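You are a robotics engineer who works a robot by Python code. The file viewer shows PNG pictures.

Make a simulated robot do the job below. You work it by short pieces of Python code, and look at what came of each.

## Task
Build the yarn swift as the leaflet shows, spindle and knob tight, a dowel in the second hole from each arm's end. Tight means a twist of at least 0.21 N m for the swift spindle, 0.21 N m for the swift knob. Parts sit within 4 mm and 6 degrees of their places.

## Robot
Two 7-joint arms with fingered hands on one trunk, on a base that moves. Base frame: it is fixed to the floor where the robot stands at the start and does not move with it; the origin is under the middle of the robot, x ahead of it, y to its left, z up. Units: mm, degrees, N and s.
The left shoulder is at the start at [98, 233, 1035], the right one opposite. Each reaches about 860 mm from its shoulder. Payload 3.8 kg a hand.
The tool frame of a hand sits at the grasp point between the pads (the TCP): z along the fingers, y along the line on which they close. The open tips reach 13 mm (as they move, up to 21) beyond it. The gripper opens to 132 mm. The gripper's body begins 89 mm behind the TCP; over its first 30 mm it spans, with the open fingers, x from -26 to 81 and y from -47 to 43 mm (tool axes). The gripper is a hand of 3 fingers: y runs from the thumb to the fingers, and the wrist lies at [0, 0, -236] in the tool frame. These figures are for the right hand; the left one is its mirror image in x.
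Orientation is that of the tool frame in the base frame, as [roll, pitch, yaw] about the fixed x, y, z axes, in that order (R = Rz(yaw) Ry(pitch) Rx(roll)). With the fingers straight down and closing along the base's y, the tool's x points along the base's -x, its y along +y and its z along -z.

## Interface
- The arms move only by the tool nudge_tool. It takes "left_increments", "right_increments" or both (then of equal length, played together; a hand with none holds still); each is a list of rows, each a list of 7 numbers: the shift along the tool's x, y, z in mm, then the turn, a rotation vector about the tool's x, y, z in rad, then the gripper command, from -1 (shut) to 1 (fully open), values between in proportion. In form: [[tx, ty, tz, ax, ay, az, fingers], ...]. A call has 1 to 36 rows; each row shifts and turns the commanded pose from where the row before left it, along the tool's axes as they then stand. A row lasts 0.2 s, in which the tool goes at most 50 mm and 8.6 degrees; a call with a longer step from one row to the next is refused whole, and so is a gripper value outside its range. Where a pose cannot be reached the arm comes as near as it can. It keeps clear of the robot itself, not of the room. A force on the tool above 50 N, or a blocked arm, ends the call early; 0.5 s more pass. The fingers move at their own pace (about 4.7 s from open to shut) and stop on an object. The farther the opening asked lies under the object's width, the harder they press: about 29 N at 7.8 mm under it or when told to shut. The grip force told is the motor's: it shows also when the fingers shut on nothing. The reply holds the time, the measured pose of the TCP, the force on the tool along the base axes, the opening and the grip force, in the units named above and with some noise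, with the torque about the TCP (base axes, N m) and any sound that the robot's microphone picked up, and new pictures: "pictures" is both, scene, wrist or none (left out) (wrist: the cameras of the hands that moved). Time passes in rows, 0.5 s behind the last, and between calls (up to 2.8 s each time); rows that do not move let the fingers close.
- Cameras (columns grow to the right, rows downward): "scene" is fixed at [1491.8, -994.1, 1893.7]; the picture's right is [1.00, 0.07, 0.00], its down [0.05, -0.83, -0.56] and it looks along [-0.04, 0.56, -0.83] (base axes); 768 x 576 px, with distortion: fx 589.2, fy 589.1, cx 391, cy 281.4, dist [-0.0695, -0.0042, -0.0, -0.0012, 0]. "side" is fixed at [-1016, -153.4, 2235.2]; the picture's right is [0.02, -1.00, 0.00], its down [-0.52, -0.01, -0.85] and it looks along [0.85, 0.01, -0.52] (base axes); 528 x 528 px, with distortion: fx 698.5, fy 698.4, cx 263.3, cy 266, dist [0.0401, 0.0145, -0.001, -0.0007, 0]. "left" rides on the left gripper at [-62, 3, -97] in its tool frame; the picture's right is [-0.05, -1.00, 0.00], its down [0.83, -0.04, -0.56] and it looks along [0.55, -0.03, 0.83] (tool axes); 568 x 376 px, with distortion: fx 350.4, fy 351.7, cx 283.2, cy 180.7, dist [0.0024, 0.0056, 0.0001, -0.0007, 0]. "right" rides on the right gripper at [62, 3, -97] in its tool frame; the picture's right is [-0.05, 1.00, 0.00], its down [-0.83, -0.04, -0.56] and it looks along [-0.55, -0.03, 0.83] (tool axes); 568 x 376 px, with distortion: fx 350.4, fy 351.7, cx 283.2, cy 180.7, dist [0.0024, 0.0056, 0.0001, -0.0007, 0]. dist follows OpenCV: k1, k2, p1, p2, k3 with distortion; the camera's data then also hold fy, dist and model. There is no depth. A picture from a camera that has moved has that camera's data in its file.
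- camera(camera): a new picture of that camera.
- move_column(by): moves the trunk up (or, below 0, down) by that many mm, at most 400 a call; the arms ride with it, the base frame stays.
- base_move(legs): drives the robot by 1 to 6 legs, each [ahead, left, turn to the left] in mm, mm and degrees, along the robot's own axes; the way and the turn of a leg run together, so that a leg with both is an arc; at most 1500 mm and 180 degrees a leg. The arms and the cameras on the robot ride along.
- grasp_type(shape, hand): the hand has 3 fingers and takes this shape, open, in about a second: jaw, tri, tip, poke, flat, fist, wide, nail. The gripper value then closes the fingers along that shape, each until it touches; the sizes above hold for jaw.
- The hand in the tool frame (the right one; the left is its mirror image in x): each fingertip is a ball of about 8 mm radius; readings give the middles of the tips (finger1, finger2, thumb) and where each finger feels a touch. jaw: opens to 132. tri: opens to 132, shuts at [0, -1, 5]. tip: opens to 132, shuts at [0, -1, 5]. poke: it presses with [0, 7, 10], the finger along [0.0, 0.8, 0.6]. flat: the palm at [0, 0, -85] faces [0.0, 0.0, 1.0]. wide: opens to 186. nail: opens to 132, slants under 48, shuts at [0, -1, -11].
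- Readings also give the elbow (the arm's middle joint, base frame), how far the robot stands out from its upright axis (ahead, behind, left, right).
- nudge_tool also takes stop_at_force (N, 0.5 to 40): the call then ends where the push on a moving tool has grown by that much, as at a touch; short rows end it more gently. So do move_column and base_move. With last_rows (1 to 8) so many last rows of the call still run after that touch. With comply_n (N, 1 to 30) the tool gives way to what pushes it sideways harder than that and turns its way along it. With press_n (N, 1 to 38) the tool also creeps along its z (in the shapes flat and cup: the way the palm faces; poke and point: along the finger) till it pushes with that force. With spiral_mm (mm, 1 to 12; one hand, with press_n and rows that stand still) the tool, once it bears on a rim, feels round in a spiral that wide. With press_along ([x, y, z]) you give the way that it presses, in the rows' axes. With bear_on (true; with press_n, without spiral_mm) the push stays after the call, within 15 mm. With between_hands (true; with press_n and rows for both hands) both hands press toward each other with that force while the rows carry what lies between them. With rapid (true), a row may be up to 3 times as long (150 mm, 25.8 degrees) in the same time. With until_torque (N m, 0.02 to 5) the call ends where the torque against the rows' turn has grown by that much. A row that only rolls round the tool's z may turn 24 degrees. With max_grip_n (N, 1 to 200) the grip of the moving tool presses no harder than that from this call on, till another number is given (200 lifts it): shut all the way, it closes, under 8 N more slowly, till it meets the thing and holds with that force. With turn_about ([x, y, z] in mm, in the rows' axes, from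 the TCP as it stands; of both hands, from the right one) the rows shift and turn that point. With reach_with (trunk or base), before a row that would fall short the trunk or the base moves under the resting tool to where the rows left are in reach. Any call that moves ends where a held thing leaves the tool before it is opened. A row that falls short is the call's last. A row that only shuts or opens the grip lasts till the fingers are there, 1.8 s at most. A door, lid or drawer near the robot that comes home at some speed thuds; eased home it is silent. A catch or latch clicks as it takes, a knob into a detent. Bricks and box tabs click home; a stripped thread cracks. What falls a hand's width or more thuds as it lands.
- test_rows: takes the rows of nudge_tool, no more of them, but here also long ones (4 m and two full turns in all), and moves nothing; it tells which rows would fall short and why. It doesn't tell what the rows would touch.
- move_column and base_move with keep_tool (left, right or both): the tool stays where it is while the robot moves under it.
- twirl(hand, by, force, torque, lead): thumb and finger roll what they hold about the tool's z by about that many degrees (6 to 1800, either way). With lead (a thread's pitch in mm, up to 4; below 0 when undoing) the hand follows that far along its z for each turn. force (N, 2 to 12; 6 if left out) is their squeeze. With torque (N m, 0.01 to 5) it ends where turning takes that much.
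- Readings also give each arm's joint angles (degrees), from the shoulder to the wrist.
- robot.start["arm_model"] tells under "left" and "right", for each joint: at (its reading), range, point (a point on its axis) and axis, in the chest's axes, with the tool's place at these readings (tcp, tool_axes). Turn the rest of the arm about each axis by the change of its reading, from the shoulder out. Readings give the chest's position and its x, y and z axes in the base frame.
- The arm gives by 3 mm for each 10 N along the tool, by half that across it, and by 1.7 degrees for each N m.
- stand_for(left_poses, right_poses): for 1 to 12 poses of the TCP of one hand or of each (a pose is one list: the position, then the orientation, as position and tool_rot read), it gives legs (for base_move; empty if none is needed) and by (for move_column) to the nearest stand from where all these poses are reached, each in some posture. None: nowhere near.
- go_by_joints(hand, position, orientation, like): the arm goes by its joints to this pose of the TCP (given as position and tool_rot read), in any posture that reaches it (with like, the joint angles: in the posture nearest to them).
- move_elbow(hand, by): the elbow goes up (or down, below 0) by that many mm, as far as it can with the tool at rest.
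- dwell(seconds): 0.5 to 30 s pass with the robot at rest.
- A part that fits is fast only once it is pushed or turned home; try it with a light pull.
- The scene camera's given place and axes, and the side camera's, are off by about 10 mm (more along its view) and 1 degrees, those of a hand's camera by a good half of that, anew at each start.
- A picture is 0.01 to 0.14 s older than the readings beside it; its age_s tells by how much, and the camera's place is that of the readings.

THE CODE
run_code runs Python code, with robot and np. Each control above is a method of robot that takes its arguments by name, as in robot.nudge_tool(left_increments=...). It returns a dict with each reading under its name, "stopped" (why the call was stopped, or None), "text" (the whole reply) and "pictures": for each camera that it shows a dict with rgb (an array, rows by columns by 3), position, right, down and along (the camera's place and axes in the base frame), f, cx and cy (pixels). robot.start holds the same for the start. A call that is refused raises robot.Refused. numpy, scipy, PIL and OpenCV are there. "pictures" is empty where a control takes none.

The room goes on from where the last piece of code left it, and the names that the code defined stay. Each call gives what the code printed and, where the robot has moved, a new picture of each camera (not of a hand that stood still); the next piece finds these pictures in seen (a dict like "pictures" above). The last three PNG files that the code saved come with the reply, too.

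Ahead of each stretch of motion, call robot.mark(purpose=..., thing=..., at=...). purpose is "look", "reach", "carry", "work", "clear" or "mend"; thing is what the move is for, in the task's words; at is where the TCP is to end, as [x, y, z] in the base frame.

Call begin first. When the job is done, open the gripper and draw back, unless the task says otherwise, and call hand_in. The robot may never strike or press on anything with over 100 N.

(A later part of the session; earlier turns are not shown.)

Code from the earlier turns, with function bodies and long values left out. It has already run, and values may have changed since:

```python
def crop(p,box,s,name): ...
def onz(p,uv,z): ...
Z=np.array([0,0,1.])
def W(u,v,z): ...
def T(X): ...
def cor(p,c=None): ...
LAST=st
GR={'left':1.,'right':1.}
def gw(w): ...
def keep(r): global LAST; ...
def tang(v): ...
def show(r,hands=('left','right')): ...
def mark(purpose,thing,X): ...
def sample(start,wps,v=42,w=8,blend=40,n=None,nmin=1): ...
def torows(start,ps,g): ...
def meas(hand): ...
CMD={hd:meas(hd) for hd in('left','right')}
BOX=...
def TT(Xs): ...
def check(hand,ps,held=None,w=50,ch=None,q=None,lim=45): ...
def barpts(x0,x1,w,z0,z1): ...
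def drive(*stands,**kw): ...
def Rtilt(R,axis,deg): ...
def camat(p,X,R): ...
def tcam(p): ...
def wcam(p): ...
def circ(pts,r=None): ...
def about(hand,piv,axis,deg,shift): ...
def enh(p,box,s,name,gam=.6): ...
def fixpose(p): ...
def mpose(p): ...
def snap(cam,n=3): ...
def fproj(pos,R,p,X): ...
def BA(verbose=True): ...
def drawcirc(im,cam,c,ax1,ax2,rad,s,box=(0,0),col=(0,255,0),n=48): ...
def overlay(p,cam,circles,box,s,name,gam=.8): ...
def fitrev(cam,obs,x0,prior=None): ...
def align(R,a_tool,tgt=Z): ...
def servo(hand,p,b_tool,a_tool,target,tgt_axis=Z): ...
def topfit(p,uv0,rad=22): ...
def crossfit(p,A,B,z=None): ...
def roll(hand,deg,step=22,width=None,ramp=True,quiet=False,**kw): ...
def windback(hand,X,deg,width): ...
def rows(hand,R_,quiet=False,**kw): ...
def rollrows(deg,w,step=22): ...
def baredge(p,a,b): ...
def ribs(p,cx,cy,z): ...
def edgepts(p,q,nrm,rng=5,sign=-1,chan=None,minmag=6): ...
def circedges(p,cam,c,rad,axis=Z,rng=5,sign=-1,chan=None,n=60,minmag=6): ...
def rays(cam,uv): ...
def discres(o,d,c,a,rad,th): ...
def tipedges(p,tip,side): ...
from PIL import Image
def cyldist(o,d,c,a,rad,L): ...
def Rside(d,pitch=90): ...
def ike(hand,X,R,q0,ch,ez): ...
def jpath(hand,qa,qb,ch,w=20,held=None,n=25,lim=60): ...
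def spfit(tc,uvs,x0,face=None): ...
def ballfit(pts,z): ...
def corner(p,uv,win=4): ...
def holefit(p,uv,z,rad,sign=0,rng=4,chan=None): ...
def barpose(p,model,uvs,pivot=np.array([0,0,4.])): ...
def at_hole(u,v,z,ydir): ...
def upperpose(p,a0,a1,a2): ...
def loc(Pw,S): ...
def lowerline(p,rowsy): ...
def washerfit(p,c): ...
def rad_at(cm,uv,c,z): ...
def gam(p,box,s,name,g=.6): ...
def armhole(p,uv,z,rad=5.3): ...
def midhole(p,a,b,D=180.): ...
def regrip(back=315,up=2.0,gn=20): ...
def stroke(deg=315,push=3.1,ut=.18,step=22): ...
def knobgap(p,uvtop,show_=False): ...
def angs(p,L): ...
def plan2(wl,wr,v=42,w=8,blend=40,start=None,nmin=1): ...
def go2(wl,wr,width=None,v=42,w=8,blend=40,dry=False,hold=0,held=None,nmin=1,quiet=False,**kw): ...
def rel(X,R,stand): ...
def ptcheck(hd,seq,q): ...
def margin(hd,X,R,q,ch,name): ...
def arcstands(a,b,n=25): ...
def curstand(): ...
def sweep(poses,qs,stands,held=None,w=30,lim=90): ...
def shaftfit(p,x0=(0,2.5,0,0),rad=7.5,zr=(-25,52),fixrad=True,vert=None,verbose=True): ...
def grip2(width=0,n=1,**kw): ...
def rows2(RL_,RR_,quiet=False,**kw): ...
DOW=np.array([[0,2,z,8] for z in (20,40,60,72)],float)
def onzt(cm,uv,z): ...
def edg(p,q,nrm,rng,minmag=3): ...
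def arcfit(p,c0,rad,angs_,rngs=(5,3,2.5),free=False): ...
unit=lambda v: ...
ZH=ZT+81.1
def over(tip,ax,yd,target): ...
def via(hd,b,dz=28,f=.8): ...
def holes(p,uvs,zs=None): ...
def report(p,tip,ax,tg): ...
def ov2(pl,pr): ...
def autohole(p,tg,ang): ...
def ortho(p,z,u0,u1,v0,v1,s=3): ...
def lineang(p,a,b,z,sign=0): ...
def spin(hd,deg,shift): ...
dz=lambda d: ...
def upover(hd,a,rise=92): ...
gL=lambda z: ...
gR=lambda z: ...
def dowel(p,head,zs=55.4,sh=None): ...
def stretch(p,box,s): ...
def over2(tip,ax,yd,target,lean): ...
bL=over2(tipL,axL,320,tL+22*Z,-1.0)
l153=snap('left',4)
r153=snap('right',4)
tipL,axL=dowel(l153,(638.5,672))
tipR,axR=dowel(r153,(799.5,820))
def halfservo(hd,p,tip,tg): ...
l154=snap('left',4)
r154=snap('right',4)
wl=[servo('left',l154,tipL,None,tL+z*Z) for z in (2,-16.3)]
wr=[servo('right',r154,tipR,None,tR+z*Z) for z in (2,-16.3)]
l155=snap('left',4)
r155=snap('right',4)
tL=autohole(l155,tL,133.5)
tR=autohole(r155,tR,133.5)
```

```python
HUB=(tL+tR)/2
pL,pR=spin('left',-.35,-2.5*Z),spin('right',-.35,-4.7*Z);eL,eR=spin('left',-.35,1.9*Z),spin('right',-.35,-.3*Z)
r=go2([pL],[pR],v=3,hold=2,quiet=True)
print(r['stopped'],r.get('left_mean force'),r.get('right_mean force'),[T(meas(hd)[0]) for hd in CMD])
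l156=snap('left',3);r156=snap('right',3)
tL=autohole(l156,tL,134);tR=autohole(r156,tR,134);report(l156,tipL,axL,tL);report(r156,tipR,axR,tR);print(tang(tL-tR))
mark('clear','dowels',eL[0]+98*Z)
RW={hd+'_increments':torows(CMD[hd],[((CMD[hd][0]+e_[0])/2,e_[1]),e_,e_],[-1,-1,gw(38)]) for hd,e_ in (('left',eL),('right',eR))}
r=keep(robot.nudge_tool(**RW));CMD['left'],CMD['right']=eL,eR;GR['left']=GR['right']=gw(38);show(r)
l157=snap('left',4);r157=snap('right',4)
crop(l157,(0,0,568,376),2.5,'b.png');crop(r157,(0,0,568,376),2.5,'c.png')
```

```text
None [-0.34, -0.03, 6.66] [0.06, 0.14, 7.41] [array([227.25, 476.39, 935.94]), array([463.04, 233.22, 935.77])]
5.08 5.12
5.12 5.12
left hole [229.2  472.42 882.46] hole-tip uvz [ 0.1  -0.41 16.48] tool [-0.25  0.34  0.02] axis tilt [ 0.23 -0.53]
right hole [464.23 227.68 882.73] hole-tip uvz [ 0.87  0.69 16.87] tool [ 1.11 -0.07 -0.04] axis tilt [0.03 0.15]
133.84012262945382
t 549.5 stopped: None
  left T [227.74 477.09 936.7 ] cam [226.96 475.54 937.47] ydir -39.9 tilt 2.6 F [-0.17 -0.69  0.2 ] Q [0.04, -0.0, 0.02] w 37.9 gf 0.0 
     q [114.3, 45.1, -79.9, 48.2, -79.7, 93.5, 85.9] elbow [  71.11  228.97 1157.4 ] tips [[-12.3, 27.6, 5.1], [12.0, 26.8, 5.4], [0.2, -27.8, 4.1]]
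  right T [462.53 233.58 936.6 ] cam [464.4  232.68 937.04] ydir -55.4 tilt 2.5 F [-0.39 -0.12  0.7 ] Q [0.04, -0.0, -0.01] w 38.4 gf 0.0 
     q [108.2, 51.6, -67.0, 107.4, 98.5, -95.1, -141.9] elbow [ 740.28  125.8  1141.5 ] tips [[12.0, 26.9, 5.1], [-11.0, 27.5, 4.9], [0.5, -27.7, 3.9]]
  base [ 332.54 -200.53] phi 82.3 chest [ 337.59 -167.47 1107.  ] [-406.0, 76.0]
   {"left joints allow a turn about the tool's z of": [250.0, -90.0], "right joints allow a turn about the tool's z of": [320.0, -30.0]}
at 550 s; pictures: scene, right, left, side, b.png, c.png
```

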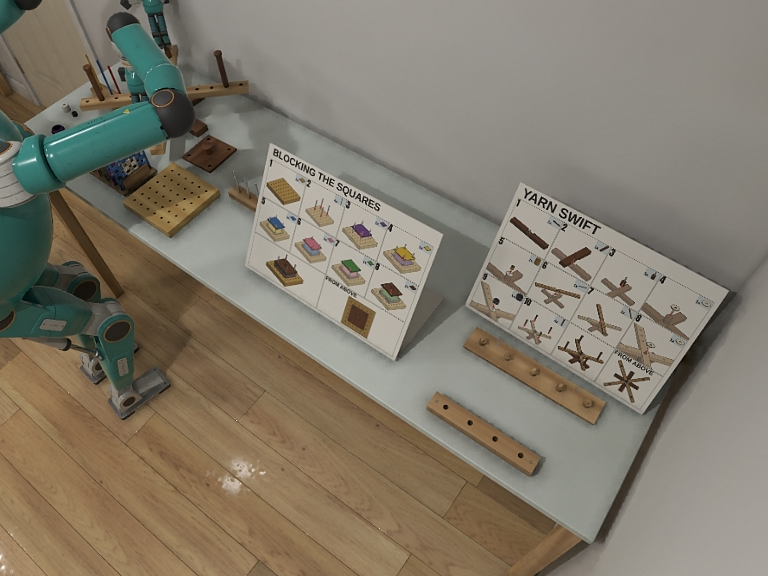

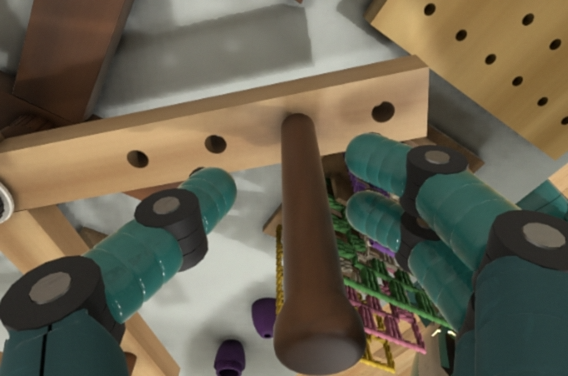

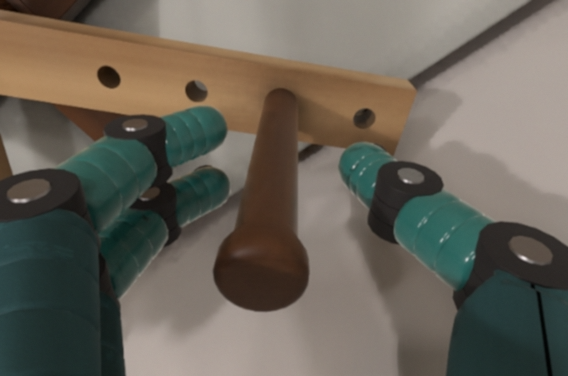

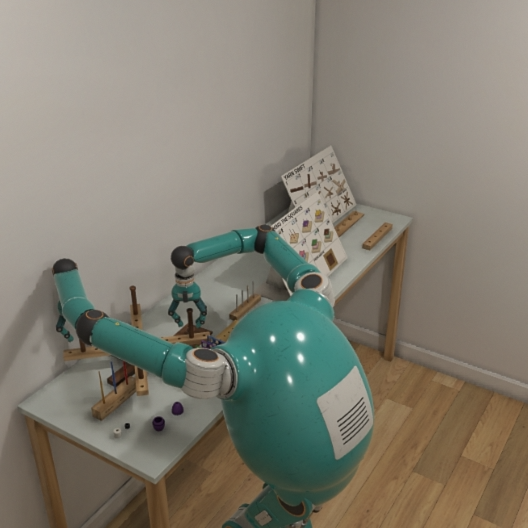

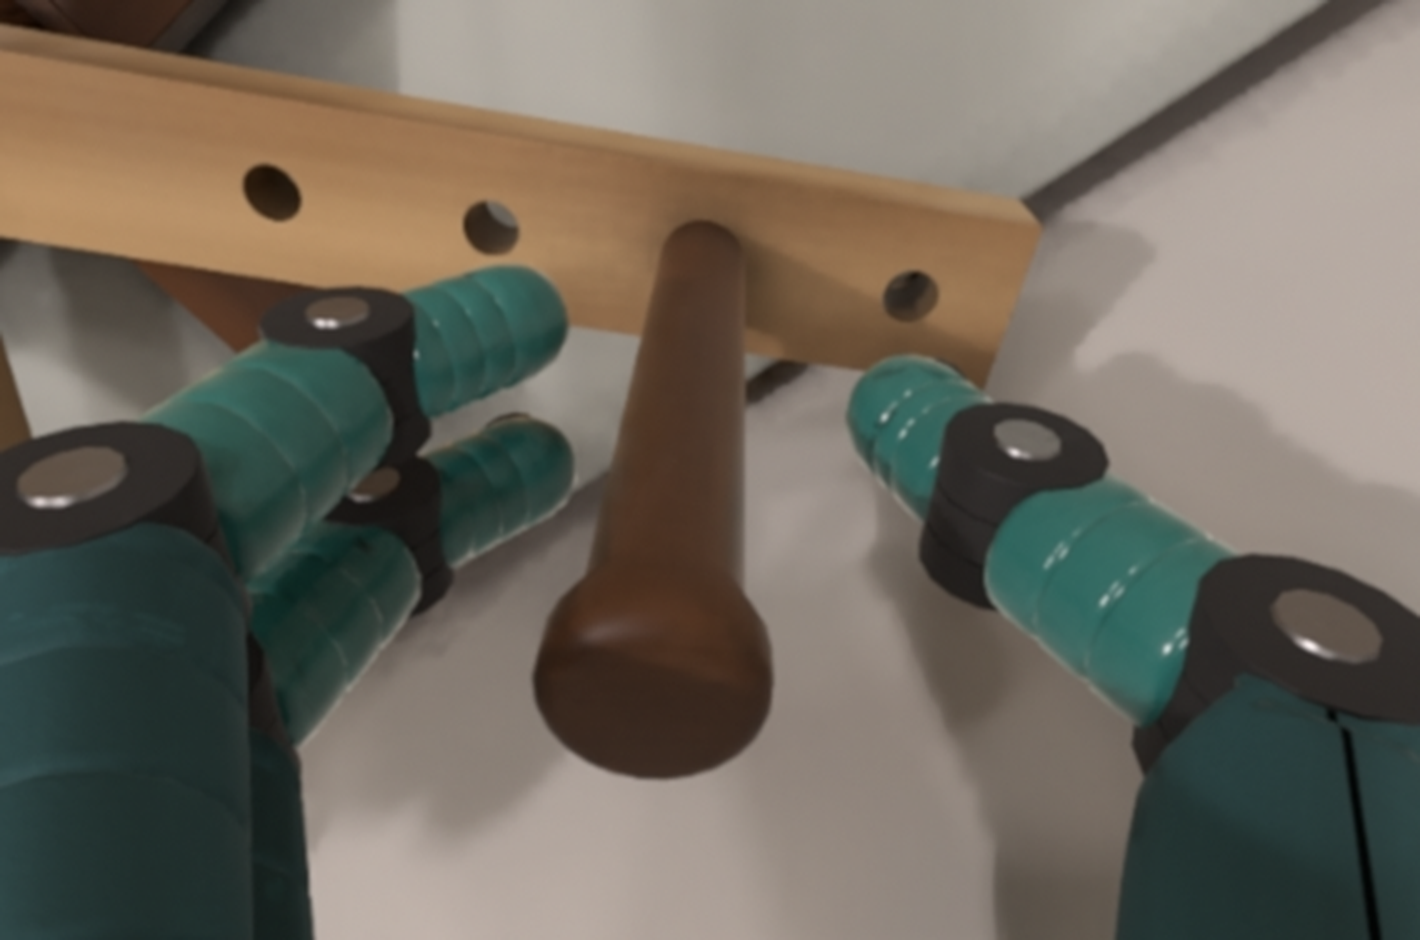

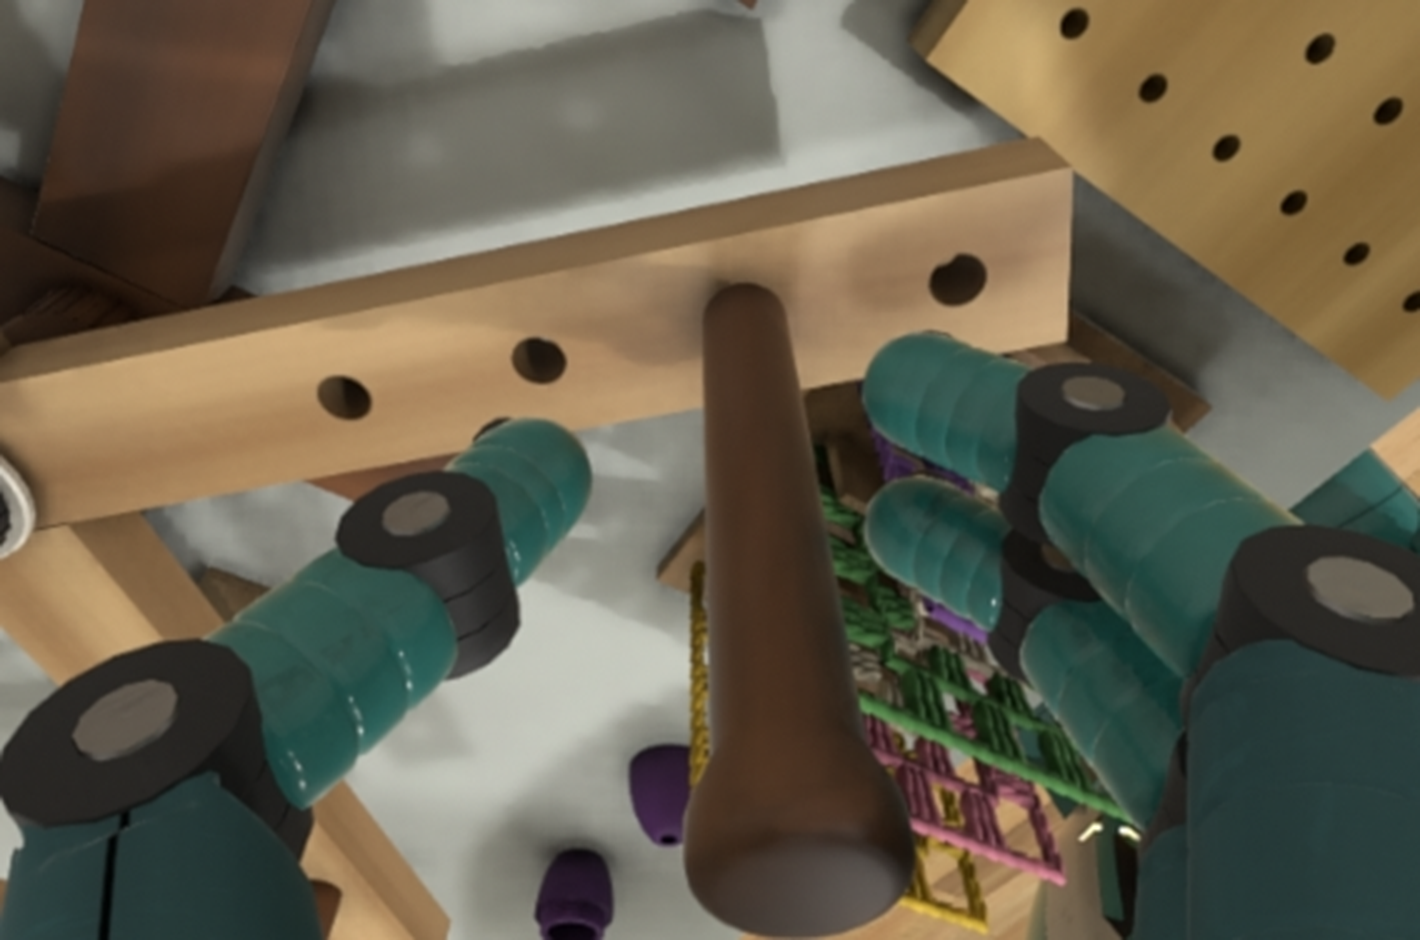

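```python
for nm,t_ in (('dFL',tL),('dNR',tR)):
    c=T(t_);BOX[nm]=(c[0]-10,c[0]+10,c[1]-10,c[1]+10,60,188)
wl=[(CMD['left'][0]+98*Z,None,18),(W(200,340,1065),None)];wr=[(CMD['right'][0]+98*Z,None,18),(W(500,200,1055),None)]
go2(wl,wr,dry=True,v=24)
mark('clear','yarn swift',W(200,100,1065))
r=go2(wl,wr,v=24)
l158=snap('left',4);r158=snap('right',4)
sweep({hd:meas(hd) for hd in CMD},{hd:LAST[hd+'_joint angles'] for hd in CMD},[(300,-440,82.3)],w=38)
assert not r['stopped'] and meas('left')[0][2]>1055 and meas('right')[0][2]>1045
r=drive((300,-440,82.3))
l159=snap('left',4);r159=snap('right',4);s159=snap('scene',8);d159=snap('side',8)
crop(s159,(60,10,280,190),5,'a.png');crop(d159,(40,270,240,440),5.5,'b.png');crop(l159,(0,0,568,376),2.5,'c.png')
```

```text
ikerr 0.3 q [123.  68. -74.  89. -69. 103. 109.] elbow [ -36.42  176.75 1226.18] [((5, 3), ('hand', 'dFL')), ((18, 5), ('hand', 'wall')), ((22, 5), ('arm', 'wall'))]
ikerr 0.3 q [ 117.   60.  -59.  109.  113. -105. -142.] elbow [ 765.99   95.14 1201.9 ] [((6, 3), ('hand', 'dNR')), ((36, 0), ('hand', 'squares'))]
12 min tcp gap 314.0 every row is in reach
t 552.4 stopped: None
  left T [ 200.74  339.9  1064.2 ] cam [ 200.49  339.01 1065.36] ydir -39.9 tilt 2.5 F [-0.53  0.5   0.9 ] Q [-0.03, 0.02, 0.0] w 37.9 gf 0.1 
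     q [123.8, 68.2, -74.6, 89.3, -68.8, 102.7, 109.2] elbow [ -36.16  176.02 1226.4 ] tips [[-12.3, 27.6, 5.1], [12.0, 26.8, 5.4], [0.2, -27.8, 4.1]]
  right T [ 498.75  200.66 1054.9 ] cam [ 500.23  200.48 1056.15] ydir -55.4 tilt 2.5 F [-0.14  0.62  0.1 ] Q [-0.03, 0.02, 0.01] w 38.4 gf 0.0 
     q [118.3, 60.4, -60.0, 109.0, 113.0, -104.7, -142.0] elbow [ 766.32   95.03 1208.  ] tips [[12.0, 26.9, 5.1], [-12.1, 26.5, 5.5], [0.5, -27.7, 3.9]]
  base [ 332.54 -200.53] phi 82.3 chest [ 337.5  -167.52 1106.8 ] [-406.0, 76.0]
   {"left joints allow a turn about the tool's z of": [280.0, -60.0], "right joints allow a turn about the tool's z of": [340.0, -30.0]}
    left target [ 200.  340. 1065.] meas [ 200.61  339.46 1064.78]
    right target [ 500.  200. 1055.] meas [ 499.49  200.57 1055.53]
left e 0.0 [((63, 11), ('hand', 'dNL'))]
right e 0.0 [((54, 1), ('hand', 'dNR'))]
base v max -201
t 554.5 stopped: None
  left T [ 167.83   99.29 1065.8 ] cam [ 167.84   99.81 1065.91] ydir -39.9 tilt 2.5 F [-0.62 -0.72  0.3 ] Q [0.02, -0.01, -0.01] w 37.9 gf 0.0 
     q [123.8, 68.1, -74.6, 89.1, -68.8, 102.8, 109.2] elbow [ -67.18  -65.2  1228.2 ] tips [[-12.3, 27.6, 5.1], [12.0, 26.8, 5.4], [0.2, -27.8, 4.1]]
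  right T [ 467.56  -38.92 1054.9 ] cam [ 468.05  -39.13 1055.76] ydir -55.4 tilt 2.5 F [ 0.34  0.21 -1.6 ] Q [0.02, 0.0, 0.0] w 38.4 gf 0.0 
     q [118.2, 60.5, -59.9, 109.0, 113.0, -104.4, -142.1] elbow [ 731.09 -146.17 1204.  ] tips [[12.0, 26.9, 5.1], [-12.1, 26.5, 5.5], [0.5, -27.7, 3.9]]
  base [ 299.79 -433.46] phi 82.2 chest [ 305.42 -407.17 1106.9 ] [-406.0, 76.0]
at 554 s; pictures: scene, right, left, side, a.png, b.png, c.png
```

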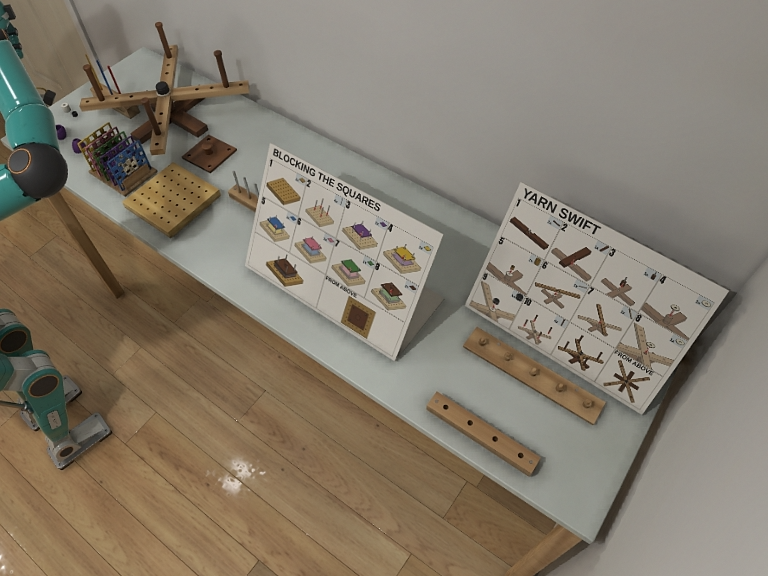

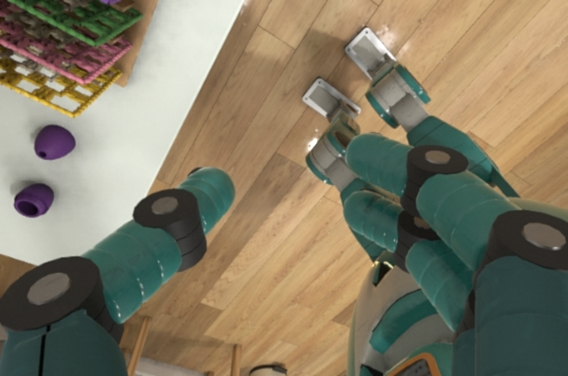

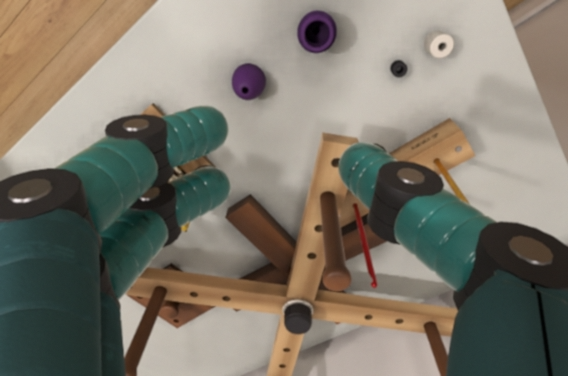

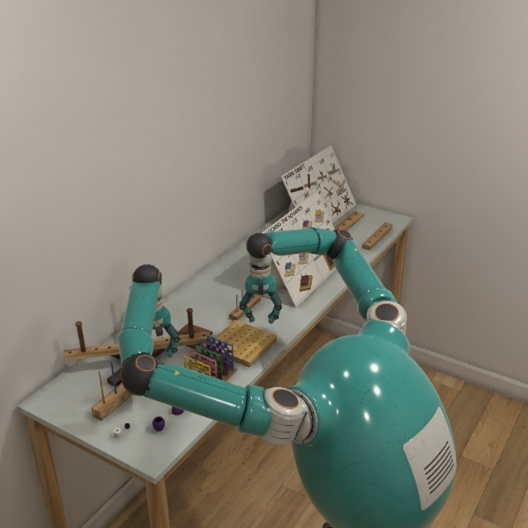

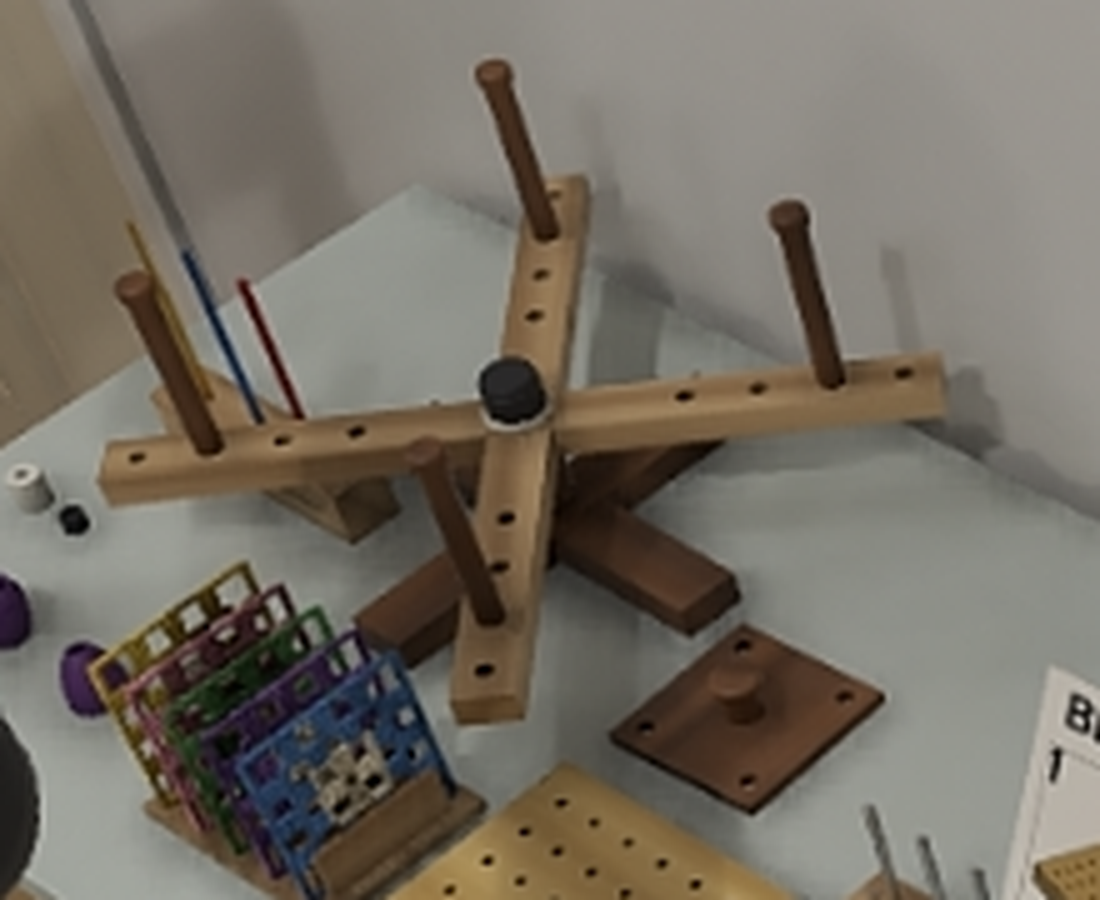

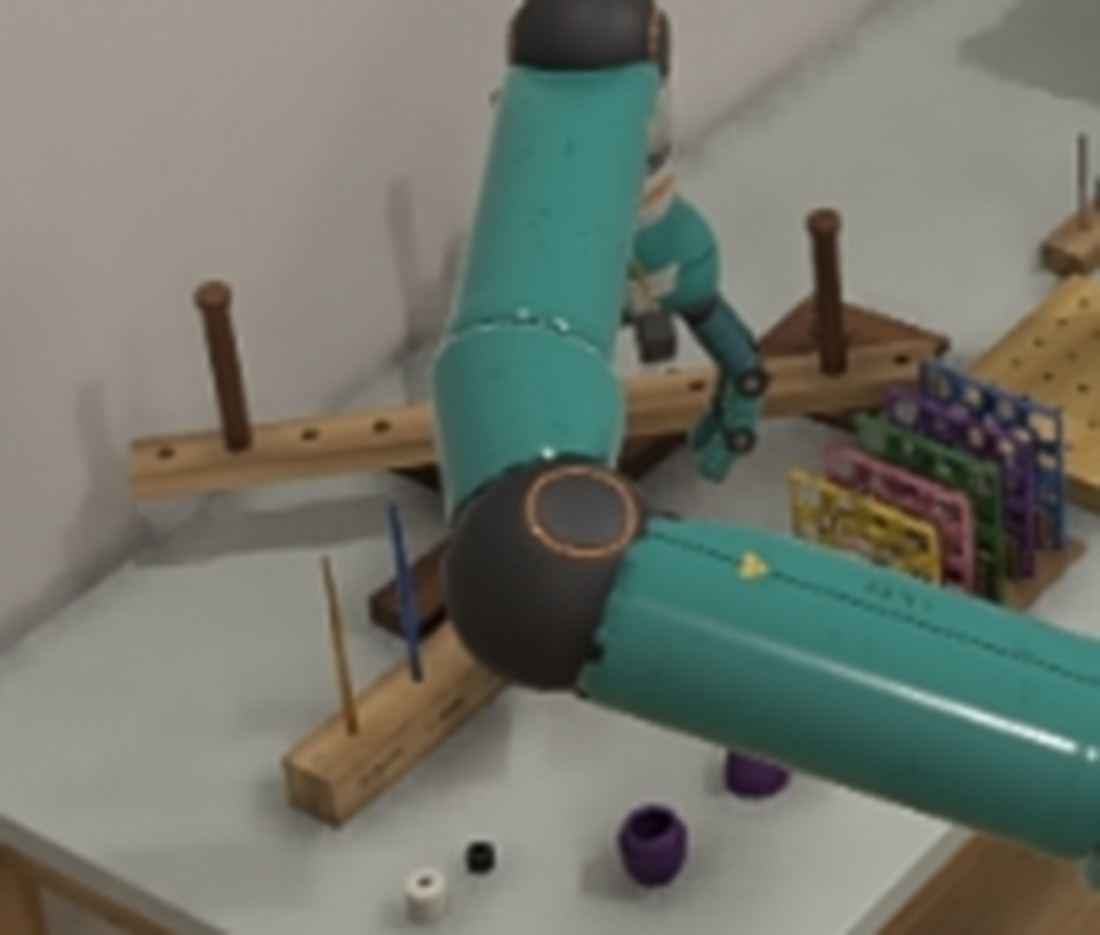

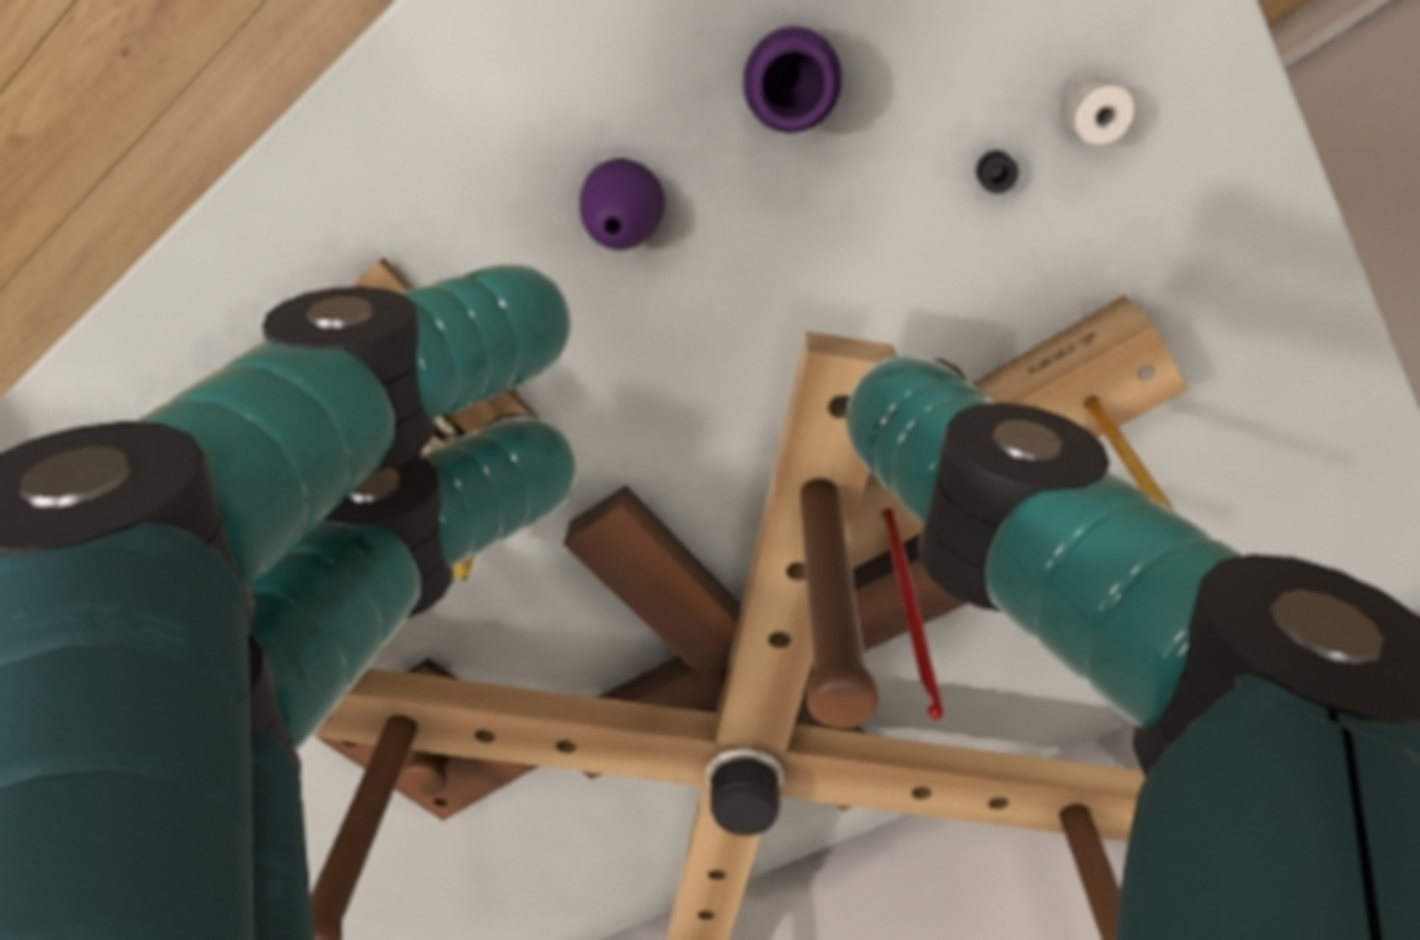

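```python
px=lambda a:(60+a[0]/5-.5,10+a[1]/5-.5)
cm=cor(s159)
P={k:onz(cm,px(a),ZH) for k,a in dict(NL210=(137,458),NL130=(282,440),FR210=(904,373),FR130=(758,388),NR210=(484,670),NR90=(506,517),FL130=(541,274),FL90=(534,316)).items()}
print('lower arm',tang(P['FR210']-P['NL210']),'upper arm',tang(P['FL130']-P['NR210']))
feet=dict(NL=(P['NL210']+P['NL130'])/2,FR=(P['FR210']+P['FR130'])/2,NR=(2*P['NR210']+P['NR90'])/3,FL=2*P['FL130']-P['FL90'])
for k,a in dict(NL=(134,287),FR=(789,216),NR=(424,453),FL=(494,74)).items():
    d=onz(cm,px(a),ZH+102.2)-feet[k];print(k,T(feet[k]),'head offset',np.linalg.norm(d[:2]).round(1),'tilt',np.degrees(np.linalg.norm(d[:2])/102.2).round(1))
print('upper base',lineang(l159,(567,543),(685,660),24))
s0=robot.start['pictures']['scene']['rgb']
a=np.array(Image.fromarray(s0).crop((0,10,300,260)).resize((750,625),Image.LANCZOS));b=np.array(Image.fromarray(s159['rgb']).crop((0,10,300,260)).resize((750,625),Image.LANCZOS))
Image.fromarray(np.hstack([a,b])).save('a.png')
Image.fromarray(np.clip(128+2*(s159['rgb'].astype(int)-s0),0,255).astype(np.uint8)).resize((1152,864)).save('b.png')
Image.fromarray(np.hstack([np.array(Image.fromarray(x).crop((0,270,300,500)).resize((750,575),Image.LANCZOS)) for x in (robot.start['pictures']['side']['rgb'],d159['rgb'])])).save('c.png')
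```

```text
lower arm 43.91418358334027 upper arm 133.77361417335322
NL [221.56 233.22 882.8 ] head offset 3.5 tilt 2.0
FR [467.42 469.48 882.8 ] head offset 2.4 tilt 1.3
NR [461.72 229.36 882.8 ] head offset 3.0 tilt 1.7
FL [226.92 474.98 882.8 ] head offset 1.1 tilt 0.6
upper base (90.13, [362.8999938964844, 269.29998779296875], 30)
at 554 s; pictures: a.png, b.png, c.png
```

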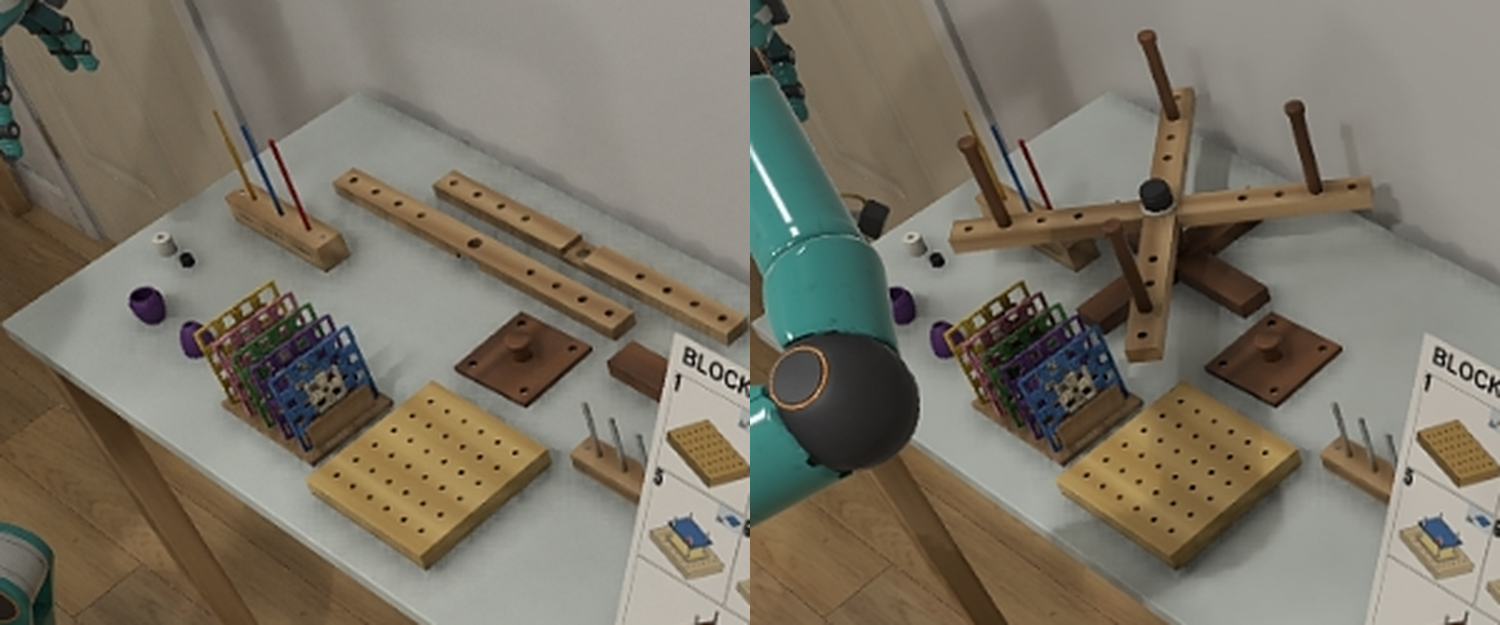

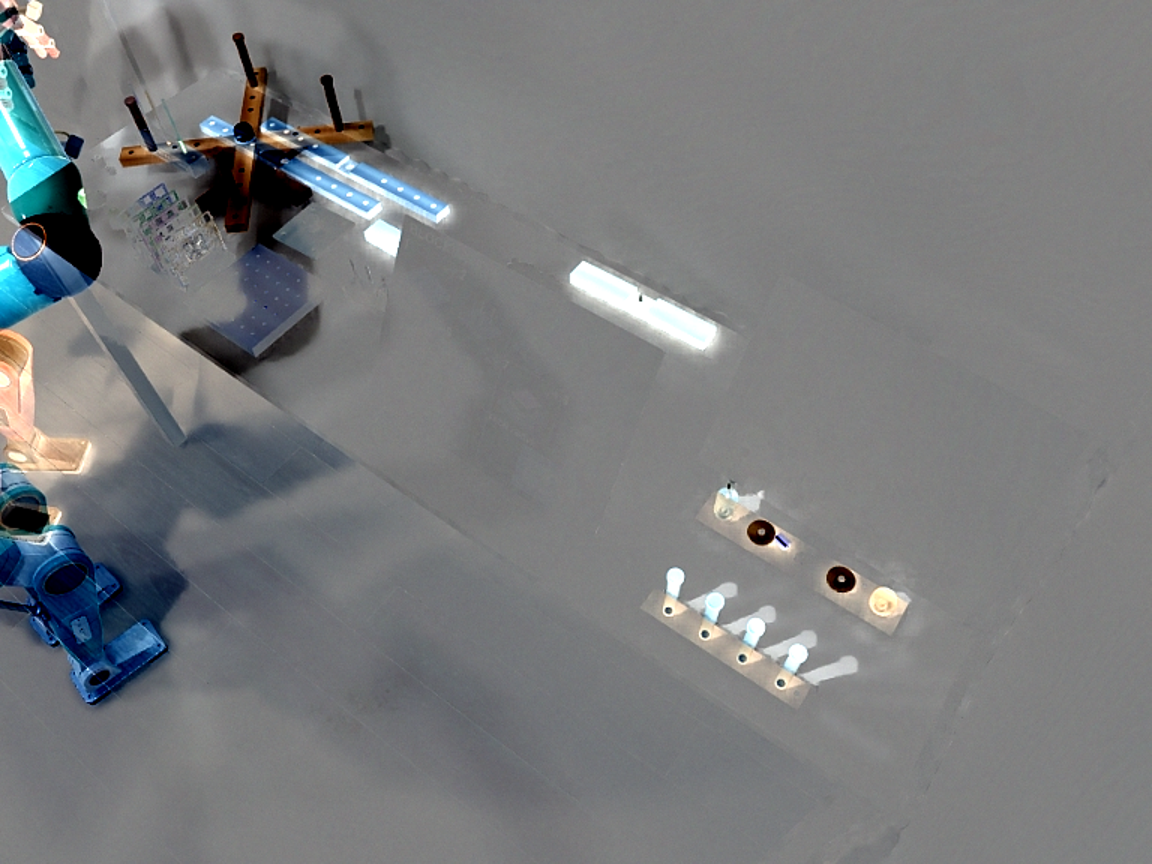

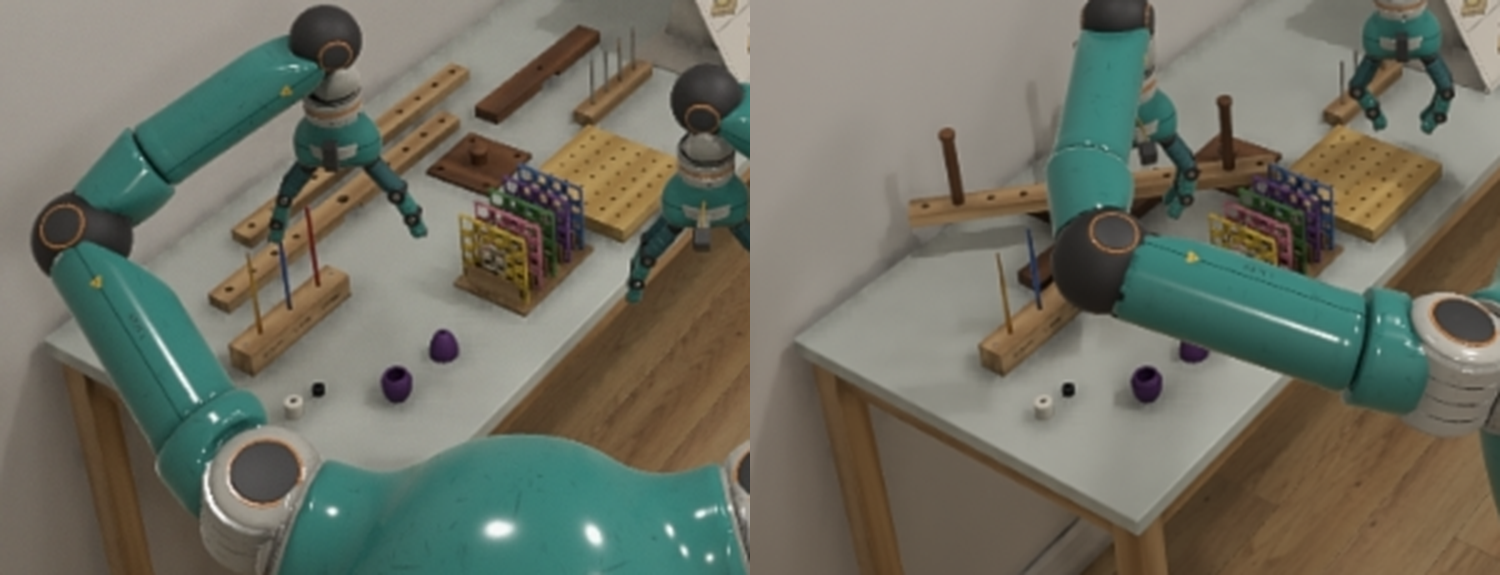

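Request:
hand_in()

```text
Handed in.
```

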